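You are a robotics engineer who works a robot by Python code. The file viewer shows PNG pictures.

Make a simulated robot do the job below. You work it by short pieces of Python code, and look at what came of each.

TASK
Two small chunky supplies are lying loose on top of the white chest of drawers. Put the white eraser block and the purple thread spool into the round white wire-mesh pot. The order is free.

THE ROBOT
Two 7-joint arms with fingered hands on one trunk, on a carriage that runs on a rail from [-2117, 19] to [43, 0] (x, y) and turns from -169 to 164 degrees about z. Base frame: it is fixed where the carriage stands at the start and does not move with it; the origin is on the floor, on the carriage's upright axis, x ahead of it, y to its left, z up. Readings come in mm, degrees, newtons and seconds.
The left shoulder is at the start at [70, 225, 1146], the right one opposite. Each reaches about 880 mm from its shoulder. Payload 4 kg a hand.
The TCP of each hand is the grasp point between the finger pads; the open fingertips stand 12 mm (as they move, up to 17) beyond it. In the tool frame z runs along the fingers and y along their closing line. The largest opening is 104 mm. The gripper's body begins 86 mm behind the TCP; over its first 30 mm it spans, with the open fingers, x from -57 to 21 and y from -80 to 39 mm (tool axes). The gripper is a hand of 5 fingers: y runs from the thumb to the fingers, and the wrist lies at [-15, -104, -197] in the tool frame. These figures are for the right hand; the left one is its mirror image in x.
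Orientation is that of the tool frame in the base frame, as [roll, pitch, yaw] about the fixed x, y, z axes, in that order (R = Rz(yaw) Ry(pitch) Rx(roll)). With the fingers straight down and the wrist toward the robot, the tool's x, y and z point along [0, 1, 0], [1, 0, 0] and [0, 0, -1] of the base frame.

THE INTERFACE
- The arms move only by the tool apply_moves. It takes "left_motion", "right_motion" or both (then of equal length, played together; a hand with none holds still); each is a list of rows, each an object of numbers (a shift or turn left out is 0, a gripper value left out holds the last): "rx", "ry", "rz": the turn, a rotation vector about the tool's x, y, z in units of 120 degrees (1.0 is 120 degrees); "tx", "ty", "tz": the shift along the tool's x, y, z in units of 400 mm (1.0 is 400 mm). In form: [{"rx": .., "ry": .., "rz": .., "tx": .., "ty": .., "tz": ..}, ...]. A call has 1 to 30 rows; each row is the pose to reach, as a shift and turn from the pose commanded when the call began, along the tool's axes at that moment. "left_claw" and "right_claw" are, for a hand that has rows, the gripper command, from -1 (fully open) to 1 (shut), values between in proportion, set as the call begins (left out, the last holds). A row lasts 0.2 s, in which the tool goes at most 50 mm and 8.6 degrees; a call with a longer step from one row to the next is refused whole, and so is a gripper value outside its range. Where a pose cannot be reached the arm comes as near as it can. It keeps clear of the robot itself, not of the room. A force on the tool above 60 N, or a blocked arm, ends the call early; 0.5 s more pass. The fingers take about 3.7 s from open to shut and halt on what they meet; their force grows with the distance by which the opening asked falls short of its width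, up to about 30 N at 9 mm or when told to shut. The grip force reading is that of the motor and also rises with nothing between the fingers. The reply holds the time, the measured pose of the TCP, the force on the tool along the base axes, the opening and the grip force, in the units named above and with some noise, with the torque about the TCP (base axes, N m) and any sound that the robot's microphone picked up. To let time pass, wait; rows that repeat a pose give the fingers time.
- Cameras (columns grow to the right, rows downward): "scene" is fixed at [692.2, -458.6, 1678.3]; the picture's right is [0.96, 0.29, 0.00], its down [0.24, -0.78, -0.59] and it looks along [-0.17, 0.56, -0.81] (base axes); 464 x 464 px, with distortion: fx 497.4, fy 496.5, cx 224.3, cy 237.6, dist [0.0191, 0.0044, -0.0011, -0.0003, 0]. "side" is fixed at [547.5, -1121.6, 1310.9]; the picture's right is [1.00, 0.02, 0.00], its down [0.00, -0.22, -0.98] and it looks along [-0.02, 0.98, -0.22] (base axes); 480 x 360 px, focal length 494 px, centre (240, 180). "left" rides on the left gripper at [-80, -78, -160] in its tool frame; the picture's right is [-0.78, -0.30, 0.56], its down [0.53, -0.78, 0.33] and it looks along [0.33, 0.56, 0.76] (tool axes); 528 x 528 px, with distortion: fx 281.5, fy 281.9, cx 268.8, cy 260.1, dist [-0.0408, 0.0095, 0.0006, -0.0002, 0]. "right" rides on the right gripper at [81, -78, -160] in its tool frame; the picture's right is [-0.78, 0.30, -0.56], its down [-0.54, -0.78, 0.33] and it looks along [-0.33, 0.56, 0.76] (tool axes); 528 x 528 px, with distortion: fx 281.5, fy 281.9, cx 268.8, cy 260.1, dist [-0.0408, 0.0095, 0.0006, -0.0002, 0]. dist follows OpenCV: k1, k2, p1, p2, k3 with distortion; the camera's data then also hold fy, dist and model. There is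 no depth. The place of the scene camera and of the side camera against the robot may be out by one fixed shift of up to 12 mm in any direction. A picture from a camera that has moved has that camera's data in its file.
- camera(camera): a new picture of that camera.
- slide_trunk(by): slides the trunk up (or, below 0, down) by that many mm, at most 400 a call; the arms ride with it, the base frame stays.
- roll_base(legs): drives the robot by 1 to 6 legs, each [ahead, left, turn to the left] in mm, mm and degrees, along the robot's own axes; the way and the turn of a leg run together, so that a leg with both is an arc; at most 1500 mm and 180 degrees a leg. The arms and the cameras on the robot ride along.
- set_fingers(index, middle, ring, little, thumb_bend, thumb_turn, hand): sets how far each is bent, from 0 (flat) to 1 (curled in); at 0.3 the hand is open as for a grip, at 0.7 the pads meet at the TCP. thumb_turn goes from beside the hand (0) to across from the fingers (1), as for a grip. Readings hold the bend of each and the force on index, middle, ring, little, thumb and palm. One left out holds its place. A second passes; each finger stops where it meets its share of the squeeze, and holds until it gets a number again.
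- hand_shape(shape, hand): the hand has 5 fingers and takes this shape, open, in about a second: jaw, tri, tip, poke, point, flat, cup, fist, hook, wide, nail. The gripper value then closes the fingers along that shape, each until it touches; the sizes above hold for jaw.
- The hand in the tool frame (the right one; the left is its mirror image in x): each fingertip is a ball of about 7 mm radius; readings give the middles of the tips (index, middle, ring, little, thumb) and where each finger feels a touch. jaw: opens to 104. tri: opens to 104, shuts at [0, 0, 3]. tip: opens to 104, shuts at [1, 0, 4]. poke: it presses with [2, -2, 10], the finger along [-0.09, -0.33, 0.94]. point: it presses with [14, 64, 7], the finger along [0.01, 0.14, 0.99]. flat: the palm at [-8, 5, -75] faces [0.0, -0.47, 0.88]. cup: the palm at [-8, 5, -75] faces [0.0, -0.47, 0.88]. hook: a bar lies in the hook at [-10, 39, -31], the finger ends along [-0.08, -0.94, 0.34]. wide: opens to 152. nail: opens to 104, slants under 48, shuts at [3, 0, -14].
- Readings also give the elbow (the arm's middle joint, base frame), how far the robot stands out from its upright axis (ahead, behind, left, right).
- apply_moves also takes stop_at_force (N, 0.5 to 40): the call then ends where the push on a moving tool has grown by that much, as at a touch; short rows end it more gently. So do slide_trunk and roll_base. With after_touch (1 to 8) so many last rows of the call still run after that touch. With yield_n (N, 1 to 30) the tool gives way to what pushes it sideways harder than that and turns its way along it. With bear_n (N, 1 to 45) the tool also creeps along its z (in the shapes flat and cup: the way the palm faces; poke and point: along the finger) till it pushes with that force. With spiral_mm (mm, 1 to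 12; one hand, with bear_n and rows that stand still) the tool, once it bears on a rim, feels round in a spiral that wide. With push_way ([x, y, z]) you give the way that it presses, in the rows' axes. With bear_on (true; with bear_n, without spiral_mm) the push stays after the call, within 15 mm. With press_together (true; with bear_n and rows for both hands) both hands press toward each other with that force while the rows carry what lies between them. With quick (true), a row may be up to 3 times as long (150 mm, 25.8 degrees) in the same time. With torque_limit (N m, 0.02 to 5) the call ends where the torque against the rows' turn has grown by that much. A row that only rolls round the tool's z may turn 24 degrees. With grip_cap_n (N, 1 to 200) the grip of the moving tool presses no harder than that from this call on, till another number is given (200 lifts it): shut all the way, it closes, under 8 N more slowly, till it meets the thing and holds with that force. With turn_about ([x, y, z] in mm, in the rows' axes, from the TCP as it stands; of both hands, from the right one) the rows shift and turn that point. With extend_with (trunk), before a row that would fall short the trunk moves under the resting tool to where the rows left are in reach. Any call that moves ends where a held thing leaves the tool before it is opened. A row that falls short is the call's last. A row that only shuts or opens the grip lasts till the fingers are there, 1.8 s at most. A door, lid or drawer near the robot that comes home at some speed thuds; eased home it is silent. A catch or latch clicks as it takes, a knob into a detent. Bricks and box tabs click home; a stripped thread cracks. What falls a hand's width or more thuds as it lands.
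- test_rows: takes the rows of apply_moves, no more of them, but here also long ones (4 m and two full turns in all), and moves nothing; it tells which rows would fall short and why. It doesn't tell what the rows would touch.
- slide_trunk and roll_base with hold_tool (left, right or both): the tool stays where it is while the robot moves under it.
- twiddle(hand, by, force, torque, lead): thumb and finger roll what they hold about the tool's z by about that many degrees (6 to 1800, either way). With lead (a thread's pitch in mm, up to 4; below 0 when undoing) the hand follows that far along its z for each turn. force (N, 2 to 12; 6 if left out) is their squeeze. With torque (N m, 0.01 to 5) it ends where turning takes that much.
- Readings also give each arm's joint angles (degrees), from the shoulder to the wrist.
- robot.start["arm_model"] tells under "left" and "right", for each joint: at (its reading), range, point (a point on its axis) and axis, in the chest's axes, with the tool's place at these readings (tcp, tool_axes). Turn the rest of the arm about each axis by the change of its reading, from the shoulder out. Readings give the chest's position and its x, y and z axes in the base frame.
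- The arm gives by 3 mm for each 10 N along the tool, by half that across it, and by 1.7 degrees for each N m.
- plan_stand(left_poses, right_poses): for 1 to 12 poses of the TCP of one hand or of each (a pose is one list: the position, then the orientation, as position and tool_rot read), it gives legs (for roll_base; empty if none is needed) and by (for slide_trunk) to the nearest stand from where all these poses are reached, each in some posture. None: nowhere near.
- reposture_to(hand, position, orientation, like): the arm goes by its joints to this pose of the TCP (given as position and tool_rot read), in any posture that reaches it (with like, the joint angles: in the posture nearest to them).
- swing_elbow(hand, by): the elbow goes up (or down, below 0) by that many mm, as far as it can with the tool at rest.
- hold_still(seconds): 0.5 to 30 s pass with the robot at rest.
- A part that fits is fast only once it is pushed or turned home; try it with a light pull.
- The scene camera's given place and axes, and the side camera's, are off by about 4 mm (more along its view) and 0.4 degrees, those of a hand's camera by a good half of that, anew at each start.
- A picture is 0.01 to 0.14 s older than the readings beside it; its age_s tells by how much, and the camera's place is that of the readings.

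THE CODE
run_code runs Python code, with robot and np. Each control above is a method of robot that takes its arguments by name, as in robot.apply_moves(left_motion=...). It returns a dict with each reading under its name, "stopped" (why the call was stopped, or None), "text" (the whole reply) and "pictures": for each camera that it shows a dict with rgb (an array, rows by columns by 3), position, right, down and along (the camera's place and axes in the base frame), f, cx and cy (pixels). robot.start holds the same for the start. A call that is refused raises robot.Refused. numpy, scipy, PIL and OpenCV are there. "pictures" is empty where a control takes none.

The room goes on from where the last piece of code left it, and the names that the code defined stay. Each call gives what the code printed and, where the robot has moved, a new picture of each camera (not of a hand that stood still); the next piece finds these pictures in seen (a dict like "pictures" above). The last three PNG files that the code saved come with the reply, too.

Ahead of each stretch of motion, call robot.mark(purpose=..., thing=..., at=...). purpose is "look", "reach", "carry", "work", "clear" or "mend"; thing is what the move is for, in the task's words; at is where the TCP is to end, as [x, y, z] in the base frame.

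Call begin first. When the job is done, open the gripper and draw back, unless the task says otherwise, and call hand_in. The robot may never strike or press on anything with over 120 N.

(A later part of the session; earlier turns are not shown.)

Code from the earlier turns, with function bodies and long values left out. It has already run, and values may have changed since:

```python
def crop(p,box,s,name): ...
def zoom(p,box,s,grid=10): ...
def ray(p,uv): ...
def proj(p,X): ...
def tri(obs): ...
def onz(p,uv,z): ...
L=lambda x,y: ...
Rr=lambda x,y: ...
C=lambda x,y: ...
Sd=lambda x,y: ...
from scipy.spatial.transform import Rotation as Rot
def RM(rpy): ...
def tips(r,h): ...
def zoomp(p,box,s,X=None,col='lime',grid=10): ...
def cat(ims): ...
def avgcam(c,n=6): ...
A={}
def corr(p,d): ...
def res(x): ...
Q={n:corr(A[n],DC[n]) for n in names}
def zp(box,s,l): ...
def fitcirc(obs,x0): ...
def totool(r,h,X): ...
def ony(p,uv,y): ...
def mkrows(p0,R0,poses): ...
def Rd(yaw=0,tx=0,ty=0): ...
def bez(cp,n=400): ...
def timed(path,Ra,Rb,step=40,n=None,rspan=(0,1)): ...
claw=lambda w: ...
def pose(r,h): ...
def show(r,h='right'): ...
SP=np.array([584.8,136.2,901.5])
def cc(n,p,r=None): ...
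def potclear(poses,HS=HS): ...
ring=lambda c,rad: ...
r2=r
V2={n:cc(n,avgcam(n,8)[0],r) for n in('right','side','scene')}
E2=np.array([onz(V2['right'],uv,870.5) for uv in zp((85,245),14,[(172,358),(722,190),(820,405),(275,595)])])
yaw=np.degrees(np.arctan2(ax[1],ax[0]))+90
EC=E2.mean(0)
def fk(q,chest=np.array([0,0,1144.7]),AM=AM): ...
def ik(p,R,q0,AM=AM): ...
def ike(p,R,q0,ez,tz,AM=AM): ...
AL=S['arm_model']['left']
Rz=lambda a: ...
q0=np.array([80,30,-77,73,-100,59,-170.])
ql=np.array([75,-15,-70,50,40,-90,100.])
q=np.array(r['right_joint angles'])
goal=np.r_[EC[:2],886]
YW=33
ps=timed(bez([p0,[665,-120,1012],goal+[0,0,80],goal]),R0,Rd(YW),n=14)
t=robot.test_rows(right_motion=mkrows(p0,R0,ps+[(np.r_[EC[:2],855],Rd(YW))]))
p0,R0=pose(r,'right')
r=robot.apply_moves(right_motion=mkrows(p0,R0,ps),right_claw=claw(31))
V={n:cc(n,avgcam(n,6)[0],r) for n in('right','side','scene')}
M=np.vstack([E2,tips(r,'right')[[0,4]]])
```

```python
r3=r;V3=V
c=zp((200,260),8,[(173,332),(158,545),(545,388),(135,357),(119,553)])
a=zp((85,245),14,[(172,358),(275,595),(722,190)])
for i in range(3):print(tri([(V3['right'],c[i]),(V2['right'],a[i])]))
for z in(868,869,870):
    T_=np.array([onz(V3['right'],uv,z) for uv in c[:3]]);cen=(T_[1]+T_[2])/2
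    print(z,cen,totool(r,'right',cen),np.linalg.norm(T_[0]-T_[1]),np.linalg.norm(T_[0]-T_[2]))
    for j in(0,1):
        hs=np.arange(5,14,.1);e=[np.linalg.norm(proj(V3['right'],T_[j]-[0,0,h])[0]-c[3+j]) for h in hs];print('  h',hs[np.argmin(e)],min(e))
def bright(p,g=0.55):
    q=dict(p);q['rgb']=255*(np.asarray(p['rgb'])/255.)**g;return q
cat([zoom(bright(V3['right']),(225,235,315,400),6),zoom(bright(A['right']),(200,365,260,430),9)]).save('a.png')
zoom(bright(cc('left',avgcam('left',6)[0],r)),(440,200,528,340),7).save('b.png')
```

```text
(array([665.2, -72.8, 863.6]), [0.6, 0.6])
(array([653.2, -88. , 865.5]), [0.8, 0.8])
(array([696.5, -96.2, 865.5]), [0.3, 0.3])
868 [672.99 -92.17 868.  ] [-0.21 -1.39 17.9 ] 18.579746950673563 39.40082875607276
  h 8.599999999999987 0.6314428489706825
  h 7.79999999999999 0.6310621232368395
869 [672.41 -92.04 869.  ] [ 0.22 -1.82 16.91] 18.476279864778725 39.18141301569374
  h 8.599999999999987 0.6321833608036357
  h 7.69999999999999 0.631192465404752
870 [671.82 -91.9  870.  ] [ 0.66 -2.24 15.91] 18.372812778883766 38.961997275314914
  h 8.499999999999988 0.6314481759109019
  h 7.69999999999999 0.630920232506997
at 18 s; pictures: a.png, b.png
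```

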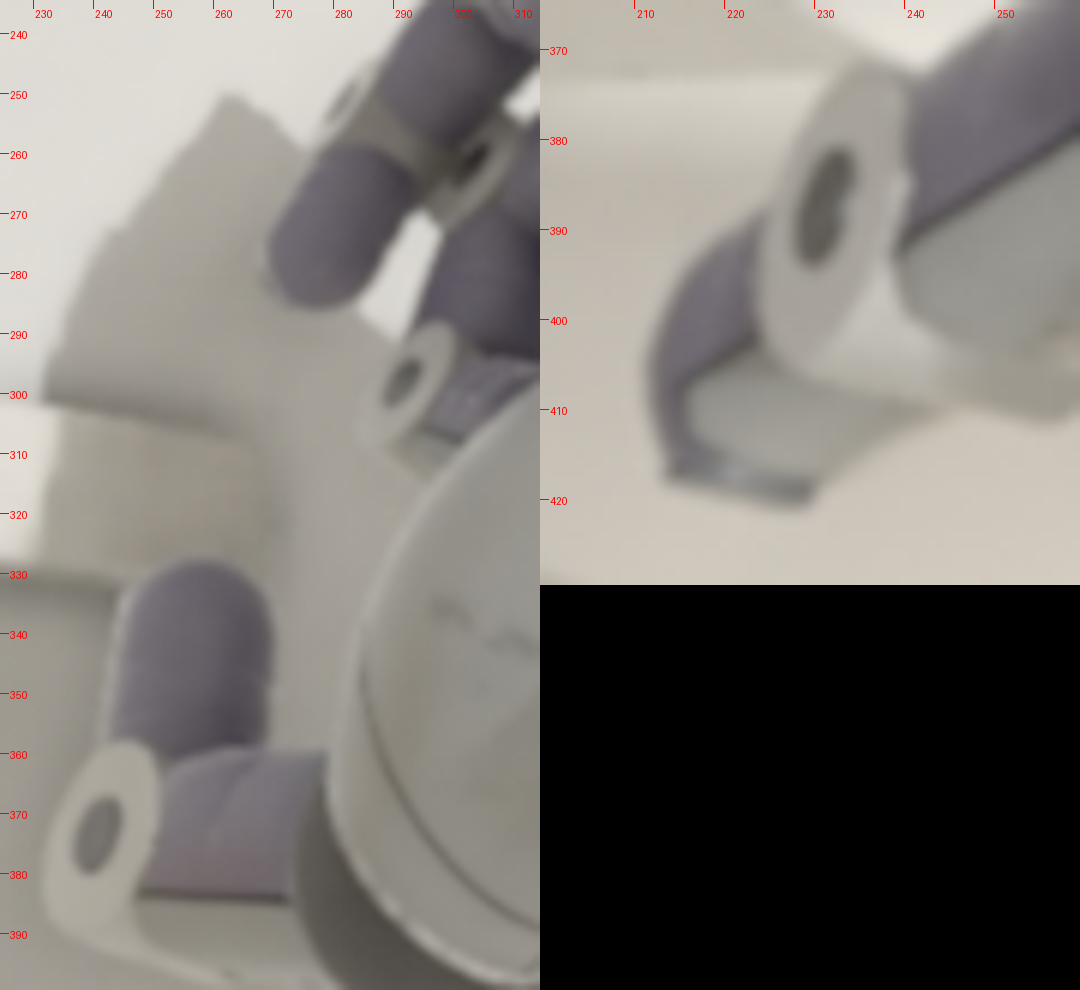

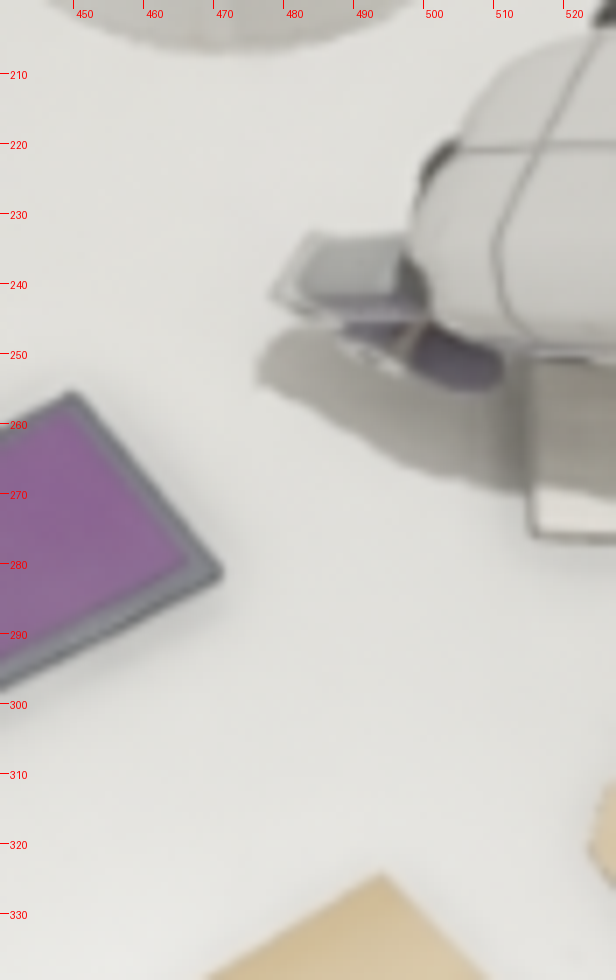

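```python
r=robot.apply_moves(right_motion=[dict(tz=27*u/400,ty=-1.3*u/400,tx=-2.3*u/400) for u in (.2,.55,.85,1)]);print(r['right_position'],r['stopped'],r['right_finger forces'])
r=robot.apply_moves(right_motion=[dict(tz=0)]*5,bear_n=3);show(r)
V={n:cc(n,avgcam(n,6)[0],r) for n in('right','side')}
V4=V;r4=r
M=np.vstack([tips(r,'right')[[0,4]]])
zoomp(bright(V['right']),(210,250,320,380),8,M).save('a.png')
```

```text
[673.5, -93.5, 859.7] None [0.0, 0.0, 0.0, 0.0, 0.0, 0.0]
t 20.2 stopped None
  right_position [673.4, -93.5, 853.0]
  right_tool_rot [-179.9, -0.1, 123.0]
  right_wrist_force [0.1, 0.4, 1.0]
  right_mean force [0.11, -0.16, -0.08]
  right_ft_torque [0.03, -0.01, -0.03]
  right_width 31.1
  right_grasp_force 0.0
  right_shape nail
  right_bend [0.7, 0.93, 0.95, 0.96, 0.5, 1.0]
  right_finger forces [0.4, 0.1, 0.1, 0.0, 0.0, 0.1]
  right_fingertips [[2.1, 23.3, -13.7], [-9.0, -3.2, -47.3], [-24.9, -6.8, -55.4], [-34.6, -8.8, -61.9], [2.7, -24.0, -14.9]]
  right_touch [[6.2, 19.5, -5.5], None, None, None, None]
  right_joint angles [70.5, 30.1, -74.8, 78.4, -116.7, 55.8, -164.5]
  right_elbow [357.8, -378.8, 1049.8]
  right joints allow a turn about the tool's z of [130.0, 0.0]
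  trunk travel left (down, up) [-640.0, 300.0]
  robot x, y, heading [1.5, -2.8, 0.0]
  chest position [-0.8, 1.1, 1145.8]
at 20 s; pictures: scene, right, side, a.png
```

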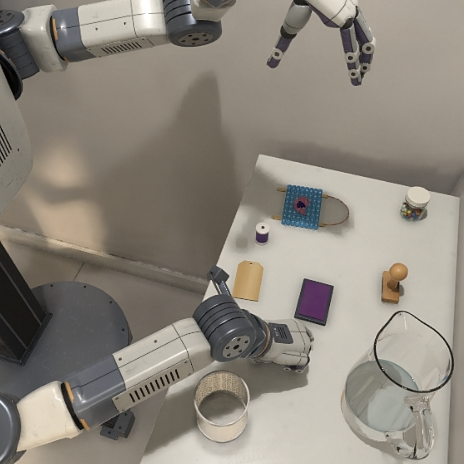

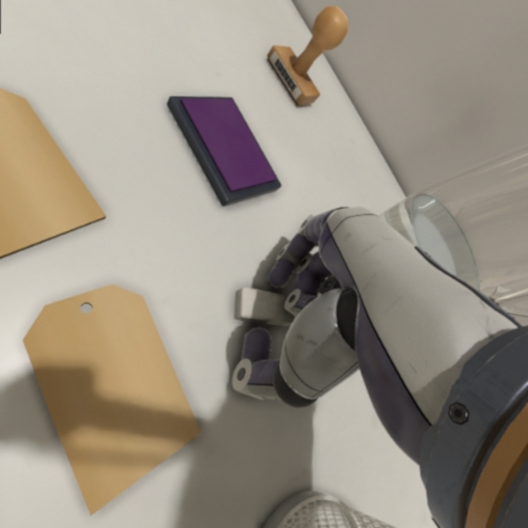

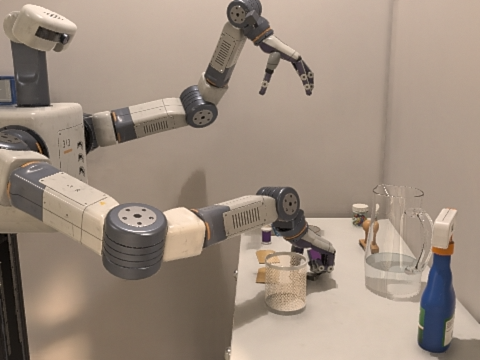

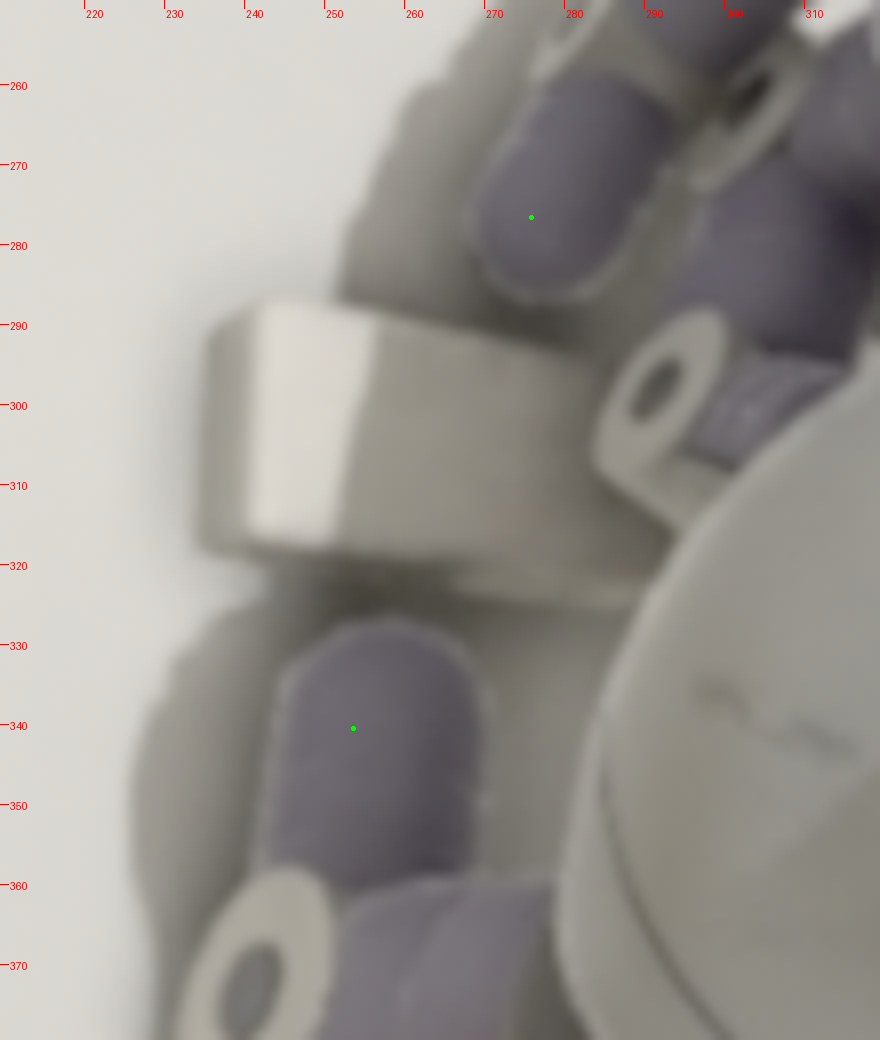

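```python
r=robot.apply_moves(right_motion=[dict(tz=0)]*3,bear_n=3)
for k in('position','mean force','finger forces','fingertips','touch'):print(k,r.get('right_'+k))
if r['right_finger forces'][4]>0.3:
    r=robot.apply_moves(right_motion=[dict(tz=0)]*8,bear_n=3,right_claw=1,grip_cap_n=5);show(r)
V={n:cc(n,avgcam(n,6)[0],r) for n in('right','side')}
V5=V;r5=r
zoomp(bright(V['right']),(210,250,320,380),8,tips(r,'right')[[0,4]]).save('a.png')
```

```text
position [674.2, -93.0, 852.2]
mean force [0.16, 0.22, 1.91]
finger forces [2.5, 0.0, 0.0, 0.0, 0.0, 0.0]
fingertips [[2.7, 21.1, -14.4], [-9.0, -3.2, -47.3], [-24.9, -6.8, -55.4], [-34.6, -8.8, -61.9], [1.7, -23.2, -14.9]]
touch [[6.6, 17.7, -6.9], None, None, None, None]
at 21 s; pictures: scene, side, a.png
```

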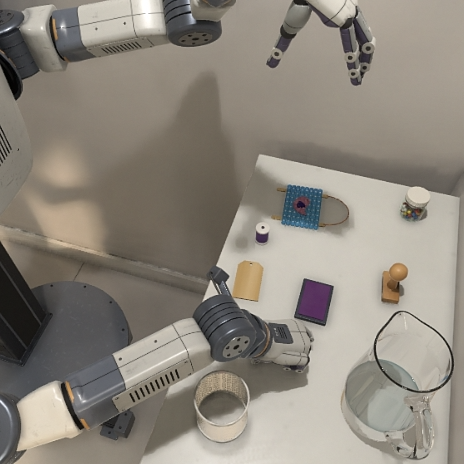

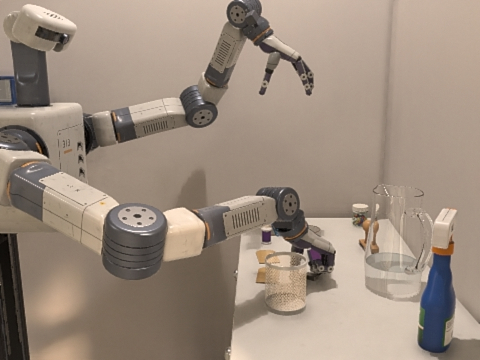

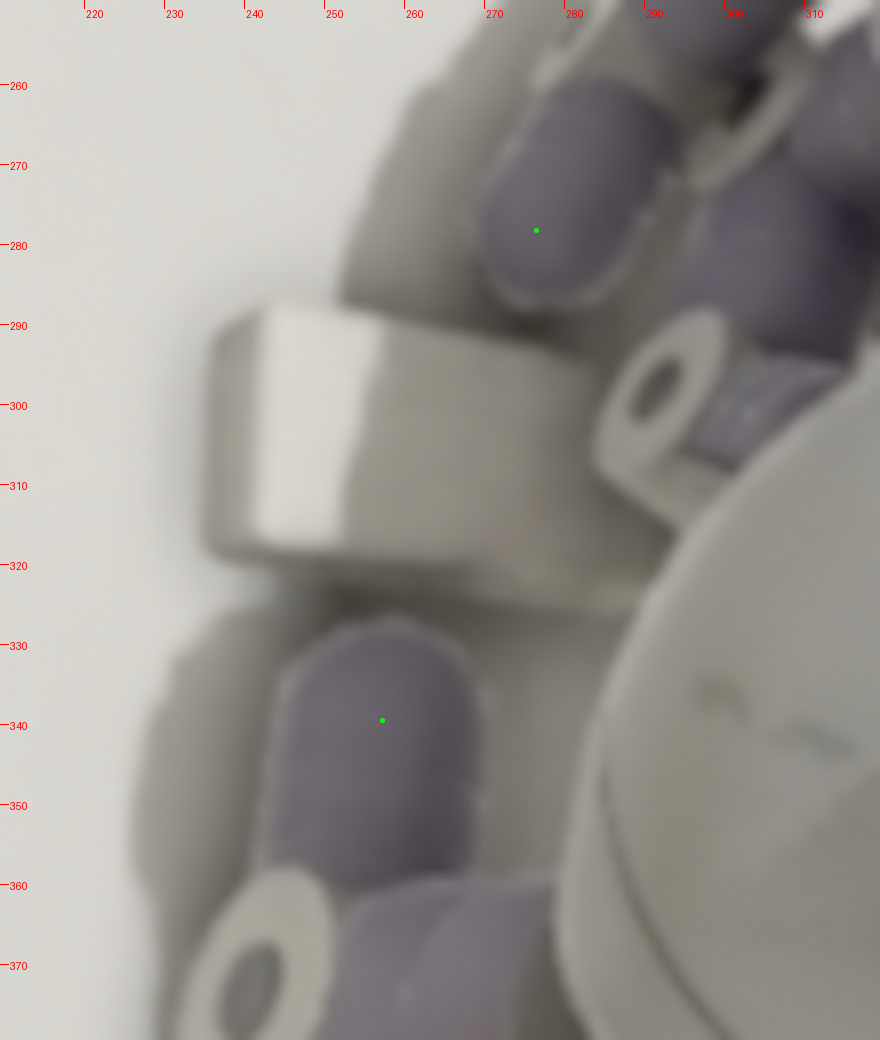

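```python
r=robot.apply_moves(right_motion=[dict(tz=0.3/400,rx=-1.1/120)]*3,bear_n=3.5)
for k in('position','tool_rot','mean force','finger forces','fingertips','touch'):print(k,r.get('right_'+k))
if r['right_finger forces'][4]>0.25:
    r=robot.apply_moves(right_motion=[dict(tz=0)]*8,bear_n=3,right_claw=1,grip_cap_n=5);show(r)
V={n:cc(n,avgcam(n,6)[0],r) for n in('right','side')}
V5=V;r5=r
zoomp(bright(V['right']),(210,250,320,380),8,tips(r,'right')[[0,4]]).save('a.png')
```

```text
position [673.2, -93.6, 853.1]
tool_rot [179.2, -0.2, 123.0]
mean force [0.84, 0.97, 3.69]
finger forces [2.6, 0.0, 0.0, 0.0, 1.7, 0.1]
fingertips [[1.4, 22.7, -14.2], [-9.0, -3.2, -47.3], [-24.9, -6.8, -55.4], [-34.6, -8.8, -61.9], [2.1, -23.3, -14.7]]
touch [[5.6, 18.9, -7.3], None, None, None, [0.7, -24.7, -6.8]]
t 24.7 stopped None
  right_position [672.9, -94.0, 853.1]
  right_tool_rot [179.3, -0.3, 123.0]
  right_wrist_force [-0.4, -1.2, 3.8]
  right_mean force [-0.12, -0.61, 3.13]
  right_ft_torque [0.0, 0.02, 0.01]
  right_width 16.5
  right_grasp_force 5.4
  right_shape nail
  right_bend [0.73, 1.0, 1.0, 1.0, 0.5, 1.0]
  right_finger forces [5.7, 0.0, 0.0, 0.0, 5.9, 0.1]
  right_fingertips [[2.9, 15.3, -14.2], [-9.7, -1.6, -56.9], [-24.5, -5.2, -63.9], [-36.8, -5.7, -68.3], [3.5, -16.9, -15.0]]
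  right_touch [[0.1, 9.6, -8.5], None, None, None, [5.9, -11.8, -12.0]]
  right_joint angles [70.0, 30.8, -74.6, 79.2, -117.1, 54.6, -164.2]
  right_elbow [357.3, -383.2, 1048.1]
  right joints allow a turn about the tool's z of [130.0, 0.0]
  trunk travel left (down, up) [-640.0, 300.0]
  robot x, y, heading [1.5, -2.8, 0.0]
  chest position [-1.2, 1.1, 1145.8]
at 25 s; pictures: scene, right, side, a.png
```

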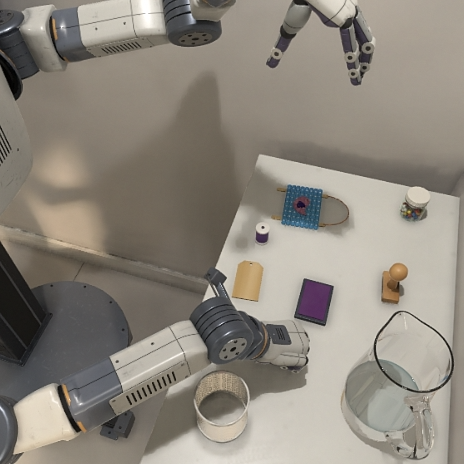

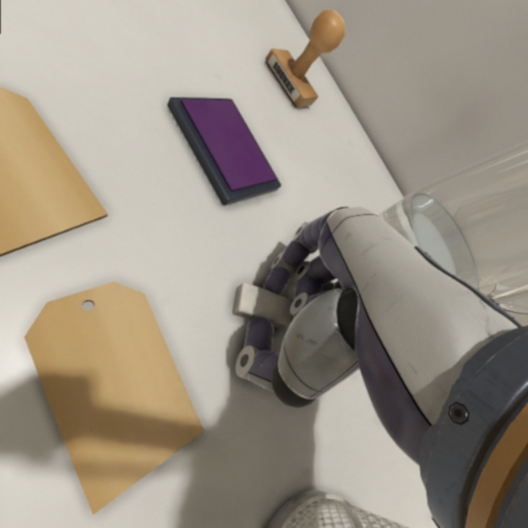

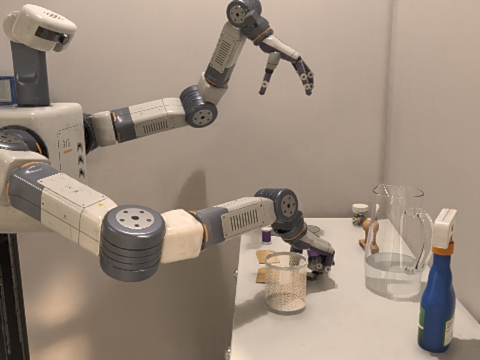

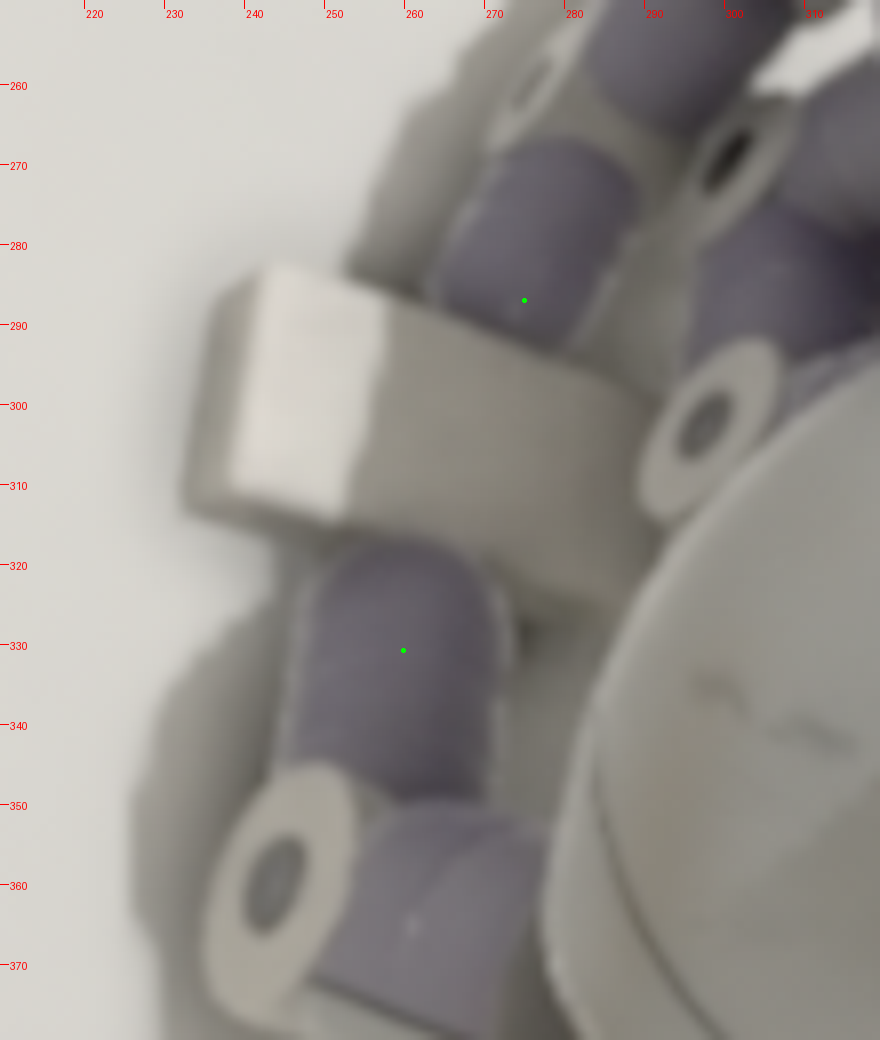

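```python
robot.mark(purpose='carry',thing='white eraser block',at=[611,-225,955])
r=robot.apply_moves(right_motion=[dict(tz=-z/400) for z in (3,10,18,24)]);show(r)
V={n:cc(n,avgcam(n,6)[0],r) for n in('right','side')}
V6=V;r6=r
cat([zoom(bright(V5['right']),(220,260,310,360),7),zoom(bright(V['right']),(220,260,310,360),7)]).save('a.png')
zoomp(bright(V['side'],.8),(280,235,345,295),15,tips(r,'right')[[0,4]]).save('b.png')
```

```text
t 25.9 stopped None
  right_position [672.7, -94.4, 874.9]
  right_tool_rot [179.3, -0.2, 123.0]
  right_wrist_force [-0.3, 0.6, -0.1]
  right_ft_torque [0.02, -0.02, 0.02]
  right_width 15.1
  right_grasp_force 4.7
  right_shape nail
  right_bend [0.73, 1.0, 1.0, 1.0, 0.5, 1.0]
  right_finger forces [5.1, 0.1, 0.1, 0.0, 5.0, 0.1]
  right_fingertips [[2.8, 14.0, -12.6], [-9.7, -1.6, -56.9], [-24.5, -5.2, -63.9], [-36.8, -5.7, -68.3], [3.6, -16.3, -15.4]]
  right_touch [[0.5, 8.7, -9.8], None, None, None, [4.5, -11.0, -13.7]]
  right_joint angles [71.9, 31.2, -74.0, 80.5, -115.9, 56.9, -163.7]
  right_elbow [358.3, -382.8, 1058.5]
  right joints allow a turn about the tool's z of [130.0, 0.0]
  trunk travel left (down, up) [-640.0, 300.0]
  robot x, y, heading [1.5, -2.8, 0.0]
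  chest position [-0.8, 1.1, 1145.8]
at 26 s; pictures: scene, right, side, a.png, b.png
```

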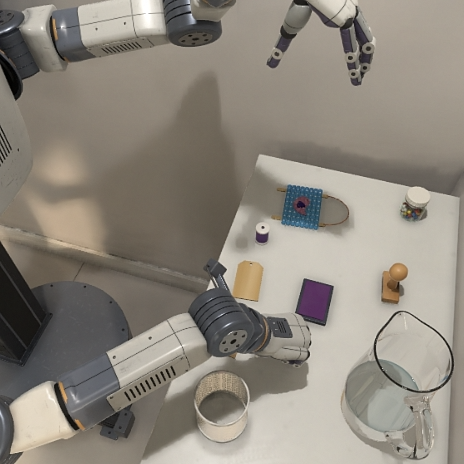

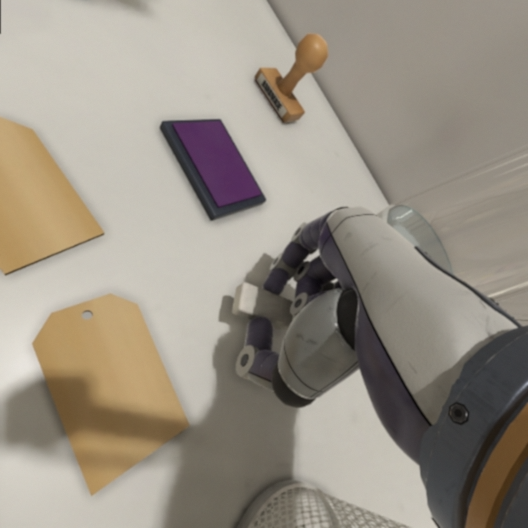

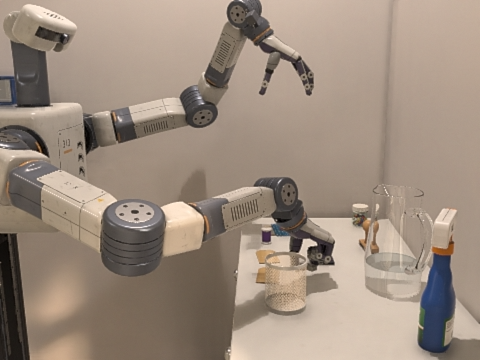

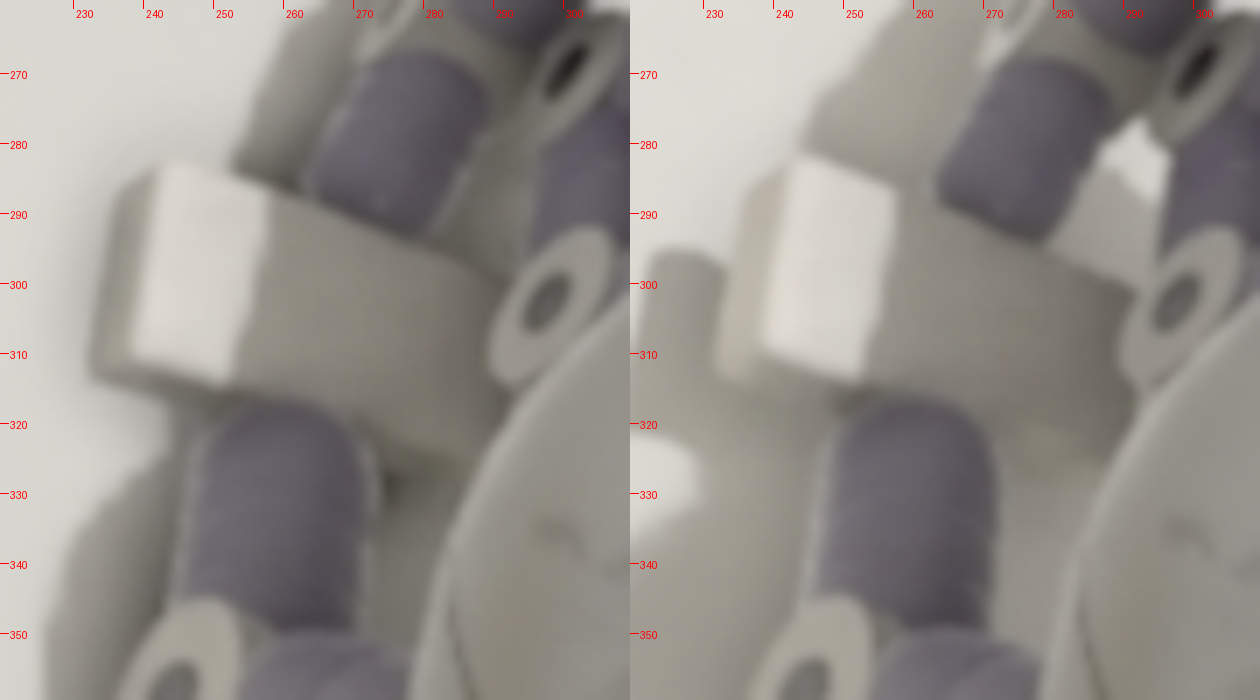

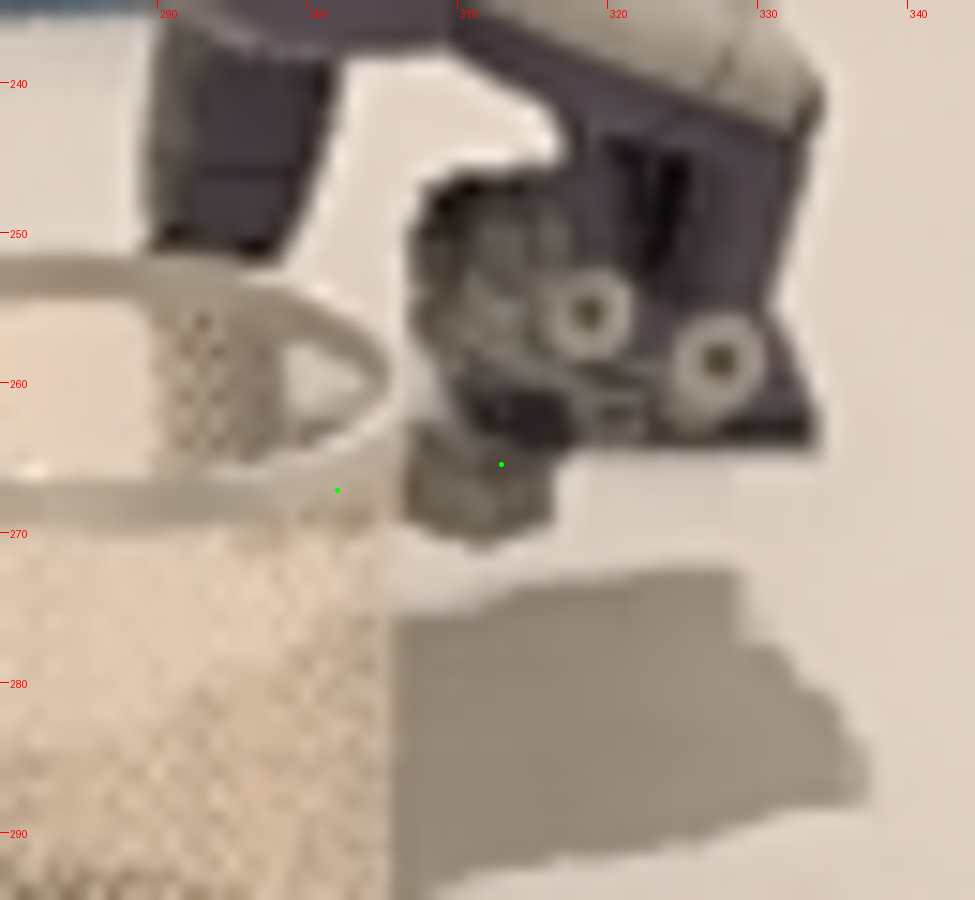

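```python
def onplane(p,uv,r,xt):
    o,v=ray(p,uv);pp,R=pose(r,'right');o=R.T@(o-pp);v=R.T@v;return o+v*(xt-o[0])/v[0]
print('thumb IP',onplane(V5['right'],zp((210,250),8,[(275,885)])[0],r5,12),'idx DIP',onplane(V5['right'],zp((210,250),8,[(535,85)])[0],r5,11))
def chain(pts_,n=5):
    pts_=np.array(pts_,float);return np.vstack([np.linspace(a,b,n) for a,b in zip(pts_[:-1],pts_[1:])])
def nailhand(o):
    return np.vstack([chain([[3,-16.5-o,-15,8],[3,-36-o,-22,10],[3,-43-o/2,-54,11],[3,-32,-95,16]]),
      chain([[3,14.5+o,-13.5,7.8],[3,29+o,-21,8.5],[6,45+o/2,-39,10],[9,27,-78,13]]),
      chain([[-10,29,-80,11],[-10,30,-33,9.5],[-9,4,-38,8.5]]),chain([[-27,25,-80,11],[-27,23,-35,9.5],[-25,0,-42,8.5]]),
      chain([[-45,19,-80,12],[-43,15,-45,8.5],[-40,-4,-52,8]]),[[-15,-55,-135,42]]])
HN=np.vstack([nailhand(0),nailhand(5),chain([[-12,-1,-12,9],[18,-1,-12,9]])*[1,1,1,.6]])
PC=np.array([611,-225.3,957.5])
def lowest(H,R,m=3):
    best=None
    W=H[:,:3]@R.T
    for dx in np.arange(-24,25,1.):
        for dy in np.arange(-16,17,2.):
            rr=np.hypot(W[:,0]+dx,W[:,1]+dy);g=np.maximum(abs(rr-39.6)-1.3,0);k=g<H[:,3]+m
            z=np.max(np.sqrt((H[k,3]+m)**2-g[k]**2)-W[k,2])
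            if best is None or z<best[2]:best=(dx,dy,z)
    return np.array(best)
for tx in(-30,-15,0,15,30,45):
    for ty in(0,25):
        R=Rd(0,tx,ty);b=lowest(HN,R);print(tx,ty,b,'eraser centre',b+R@[3,-1,-12])
```

```text
thumb IP [ 12.   -39.34 -24.94] idx DIP [ 11.    30.8  -18.97]
-30 0 [-24.    16.     2.02] eraser centre [-30.87  19.    11.92]
-30 25 [-24.   16.    3.4] eraser centre [-31.01  14.    13.45]
-15 0 [20.  -4.  -7.7] eraser centre [15.93 -1.    3.64]
-15 25 [20.    4.   -7.56] eraser centre [15.86  1.76  3.93]
0 0 [ 3.   -4.   -8.86] eraser centre [ 2.   -1.    3.14]
0 25 [ 3.    4.   -8.15] eraser centre [2.   1.65 3.99]
15 0 [-18.    -4.    -9.59] eraser centre [-15.86  -1.     2.26]
15 25 [-20.    12.    -6.86] eraser centre [-17.79   9.65   5.12]
30 0 [-24.    -6.     2.87] eraser centre [-18.87  -3.    13.76]
30 25 [-24.    10.     3.44] eraser centre [-18.73   7.78  14.45]
45 0 [24.   16.    9.06] eraser centre [31.78 19.   18.26]
45 25 [24.  16.   9.4] eraser centre [31.98 14.01 18.7 ]
at 26 s; pictures: none, as the robot has not moved
```

```python
p0,R0=pose(r,'right');R1=Rd(15)
goal=PC+R1@[-3,2.5,0];goal[2]=951
ps=timed(bez([p0,p0+[0,0,100],[668,-105,1000],goal+[0,0,60],goal+[0,0,35],goal]),R0,R1,n=15)
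cl=potclear(ps,HN);print(cl)
t=robot.test_rows(right_motion=mkrows(p0,R0,ps));print(t['text'])
assert min(cl[:-3])>10 and min(cl)>3 and 'every row' in t['text']
robot.mark(purpose='carry',thing='white eraser block',at=[float(x) for x in goal])
r=robot.apply_moves(right_motion=mkrows(p0,R0,ps));show(r)
V={n:cc(n,avgcam(n,4)[0],r) for n in('right','side','scene')}
M=np.vstack([ring(PC,39.6),tips(r,'right')[[0,4]]])
zoomp(V['right'],(180,220,350,400),5,M).save('a.png')
zoomp(V['side'],(250,215,325,290),12,M).save('b.png')
```

```text
[31.7, 38.9, 50.4, 59.6, 58.7, 54.3, 49.8, 46.7, 43.0, 41.9, 35.9, 27.2, 16.5, 8.1, 5.0]
every row is in reach
right fingertips at the last pose, as now bent (base frame): [[627.0, -221.0, 964.0], [614.0, -236.0, 1008.0], [615.0, -253.0, 1015.0], [618.0, -264.0, 1020.0], [598.0, -228.0, 966.0]]
t 29.3 stopped None
  right_position [614.5, -226.5, 950.7]
  right_tool_rot [179.8, 0.0, 105.2]
  right_wrist_force [-0.3, -0.9, -0.2]
  right_ft_torque [-0.01, 0.02, 0.01]
  right_width 15.1
  right_grasp_force 5.0
  right_shape nail
  right_bend [0.73, 1.0, 1.0, 1.0, 0.5, 1.0]
  right_finger forces [5.1, 0.0, 0.0, 0.1, 4.9, 0.1]
  right_fingertips [[2.2, 15.8, -13.0], [-9.7, -1.6, -56.9], [-24.5, -5.2, -63.9], [-36.8, -5.7, -68.3], [2.5, -17.0, -14.9]]
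  right_touch [[-0.3, 8.9, -10.4], None, None, None, [6.0, -11.0, -12.0]]
  right_joint angles [75.4, 52.9, -70.1, 101.7, -116.8, 68.0, -146.3]
  right_elbow [288.2, -484.6, 1098.5]
  right joints allow a turn about the tool's z of [330.0, -10.0]
  trunk travel left (down, up) [-640.0, 300.0]
  robot x, y, heading [1.5, -2.8, 0.0]
  chest position [-0.8, 1.1, 1145.8]
at 29 s; pictures: scene, right, side, a.png, b.png
```

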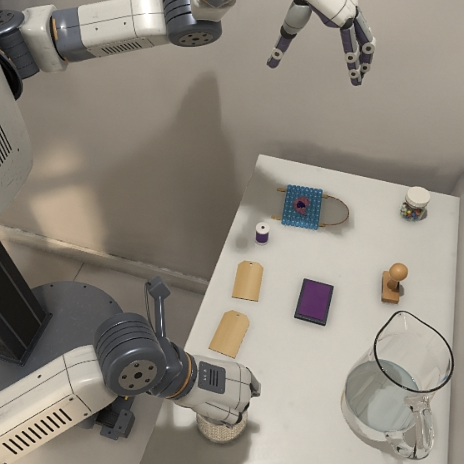

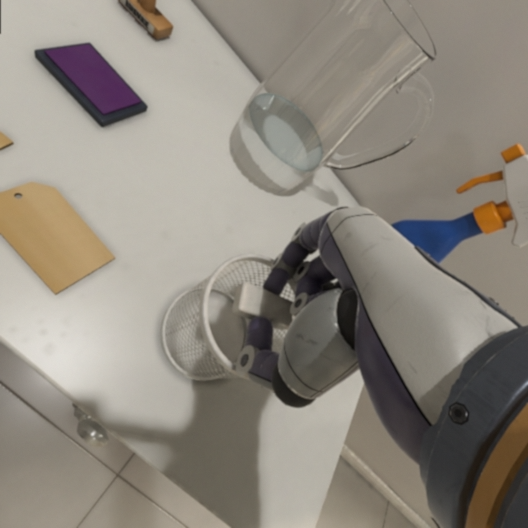

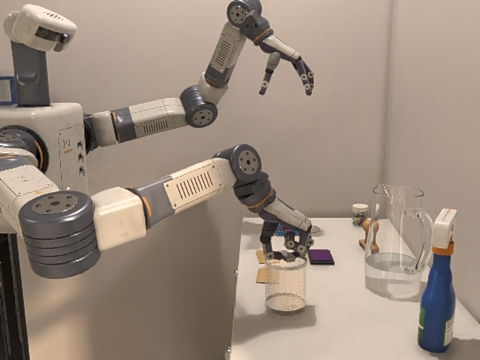

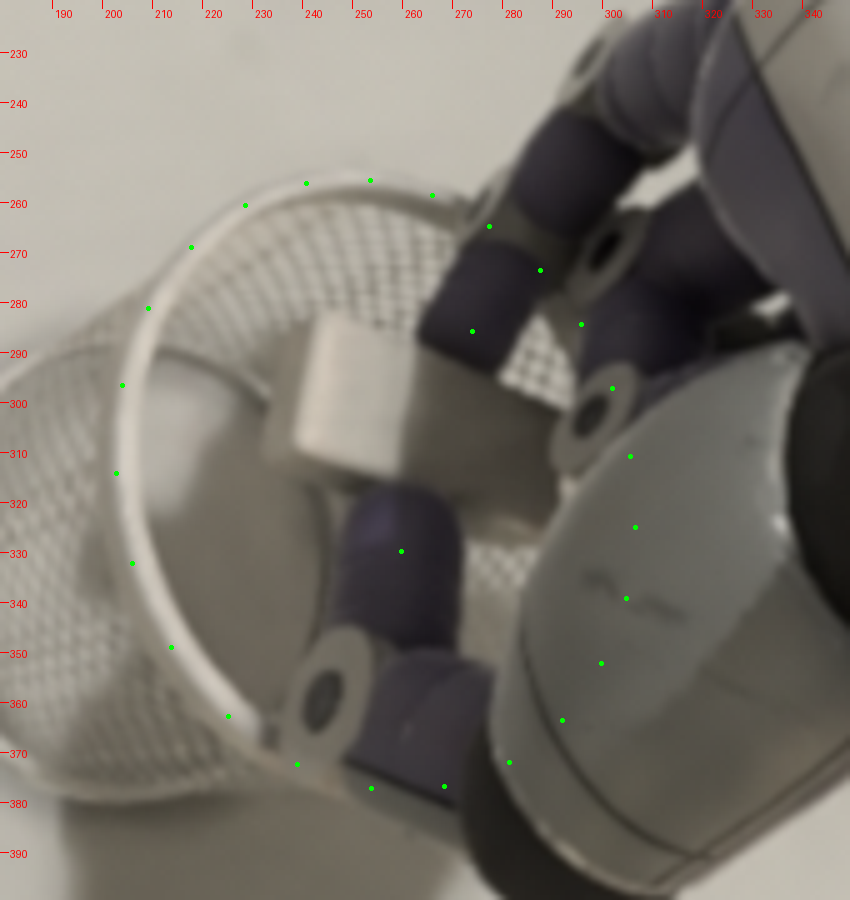

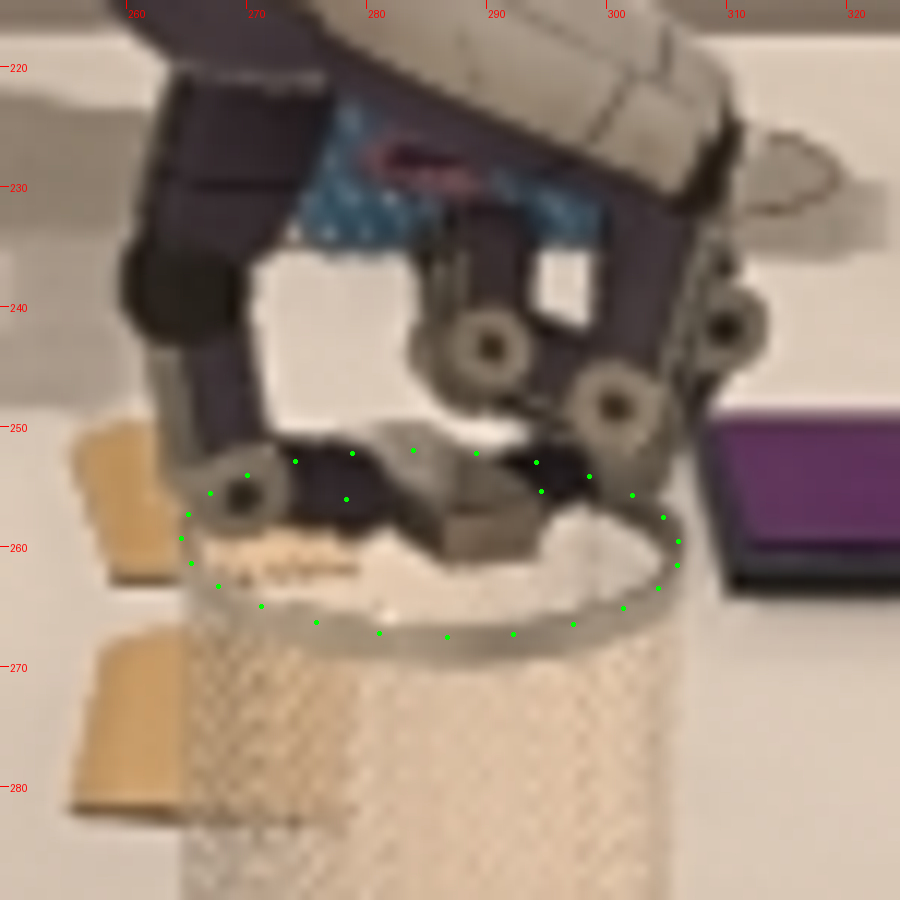

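```python
robot.mark(purpose='clear',thing='white eraser block',at=[614.5,-226.5,950.7])
r=robot.apply_moves(right_motion=[dict(tz=0)],right_claw=claw(31));show(r)
V={n:cc(n,avgcam(n,4)[0],r) for n in('right','side','scene')}
cat([zoom(V['right'],(150,240,300,400),4),zoom(V['side'],(255,240,320,320),8)]).save('a.png')
```

```text
t 30.6 stopped None
  right_position [614.5, -226.5, 951.0]
  right_tool_rot [179.8, 0.0, 105.2]
  right_wrist_force [0.0, -0.2, 0.5]
  right_mean force [-0.02, -0.01, -0.24]
  right_ft_torque [-0.02, -0.02, 0.0]
  right_width 30.9
  right_grasp_force 0.0
  right_shape nail
  right_bend [0.7, 0.93, 0.95, 0.98, 0.5, 1.0]
  right_finger forces [0.1, 0.1, 0.0, 0.0, 0.0, 0.1]
  right_fingertips [[1.8, 22.7, -13.4], [-9.0, -3.9, -47.7], [-24.7, -7.0, -56.0], [-37.0, -7.9, -65.1], [1.4, -24.6, -15.2]]
  right_joint angles [75.5, 52.9, -70.1, 101.7, -116.8, 68.0, -146.3]
  right_elbow [284.6, -483.6, 1096.5]
  right joints allow a turn about the tool's z of [330.0, -10.0]
  trunk travel left (down, up) [-640.0, 300.0]
  robot x, y, heading [1.5, -2.8, 0.0]
  chest position [-0.8, 1.1, 1145.8]
  heard thud
at 31 s; pictures: scene, right, side, a.png
```

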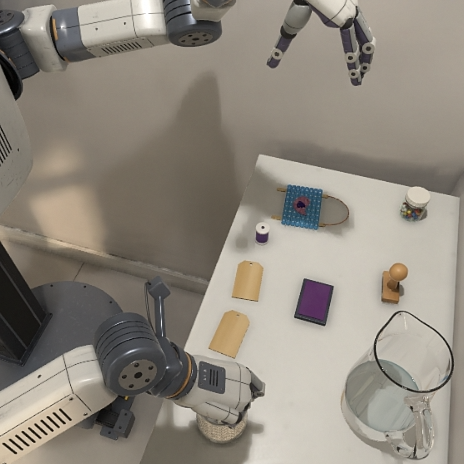

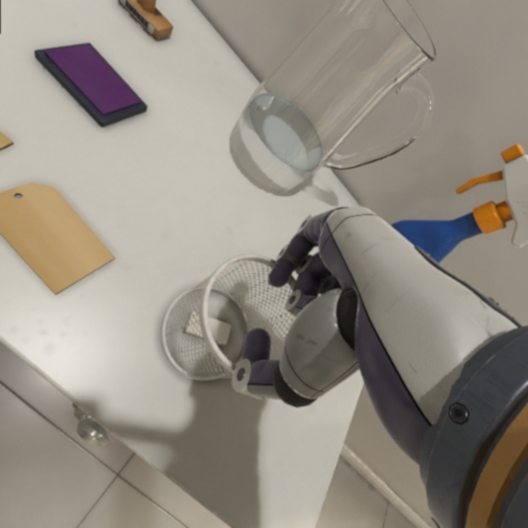

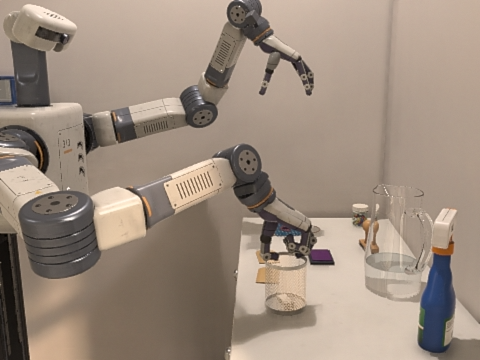

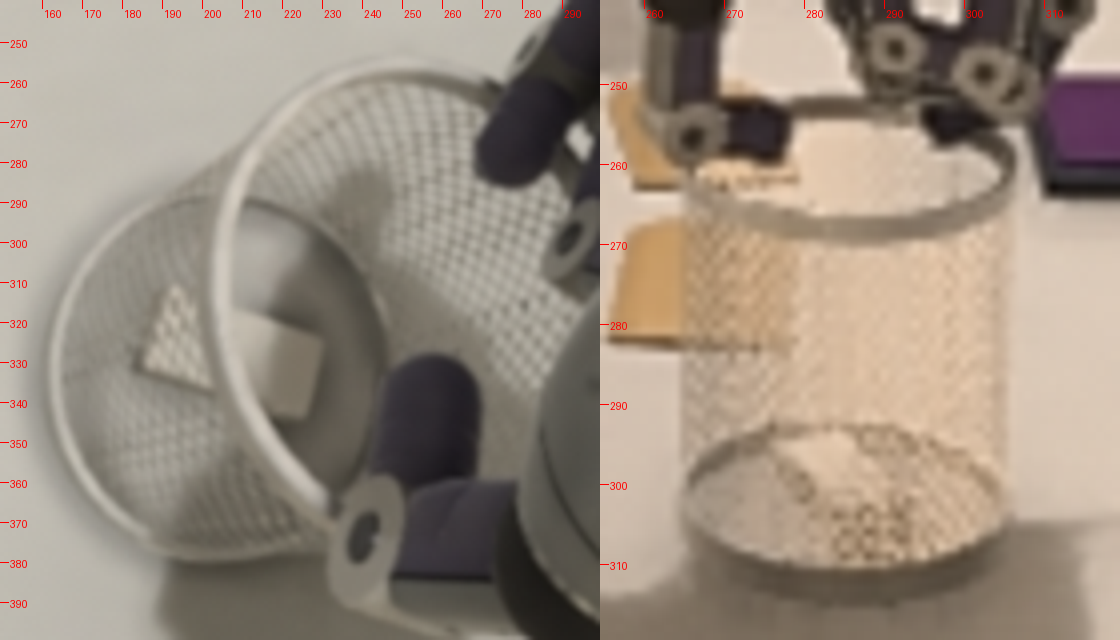

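```python
p0,R0=pose(r,'right')
goal=np.array([584,136,936.])
ps=timed(bez([p0,p0+[0,0,60],[605,-120,1010],[586,110,1000],goal]),R0,R0,step=42)
t=robot.test_rows(right_motion=mkrows(p0,R0,ps+[(goal-[0,0,50],R0)]));print(t['text'],potclear(ps,HN))
assert 'every row' in t['text']
robot.mark(purpose='reach',thing='purple thread spool',at=[584,136,888])
r=robot.apply_moves(right_motion=mkrows(p0,R0,ps));print(r['stopped'])
r=robot.hand_shape(shape='tri',hand='right');show(r)
V={n:cc(n,avgcam(n,4)[0],r) for n in('right','side','scene')}
V7=V;r7=r
M=np.vstack([ring(SP,14)[::2],[SP],ring(SP-[0,0,40],14)[::2],tips(r,'right')[[0,1,4]]])
zoomp(V['right'],(190,230,330,430),5,M).save('a.png')
cat([zoomp(V['side'],(230,190,305,260),9,M),zoomp(V['scene'],(220,180,310,260),7,M)]).save('b.png')
```

```text
every row is in reach
right fingertips at the last pose, as now bent (base frame): [[607.0, 143.0, 899.0], [583.0, 126.0, 933.0], [584.0, 109.0, 941.0], [587.0, 98.0, 950.0], [561.0, 131.0, 900.0]] [9.9, 21.5, 32.4, 42.4, 54.2, 79.4, 109.0, 136.7, 167.4, 198.0, 226.0, 249.2, 265.3, 273.2, 275.0]
None
t 34.9 stopped None
  right_position [586.1, 136.1, 935.2]
  right_tool_rot [179.8, 0.0, 105.2]
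  right_wrist_force [-0.5, -0.4, 0.1]
  right_ft_torque [-0.02, 0.0, -0.01]
  right_width 94.0
  right_grasp_force 0.1
  right_shape tri
  right_bend [0.31, 0.35, 0.95, 0.96, 0.35, 0.98]
  right_finger forces [0.0, 0.0, 0.0, 0.0, 0.0, 0.1]
  right_fingertips [[7.1, 56.2, 3.8], [-9.5, 53.8, 4.3], [-24.7, -7.0, -56.0], [-36.3, -8.8, -61.9], [1.3, -58.6, 1.7]]
  right_joint angles [81.0, 1.6, -81.0, 81.7, -133.5, 80.3, -115.8]
  right_elbow [410.7, -216.9, 1095.1]
  trunk travel left (down, up) [-640.0, 300.0]
  robot x, y, heading [1.5, -2.8, 0.0]
  chest position [-0.8, 1.1, 1145.5]
at 35 s; pictures: scene, right, side, a.png, b.png
```

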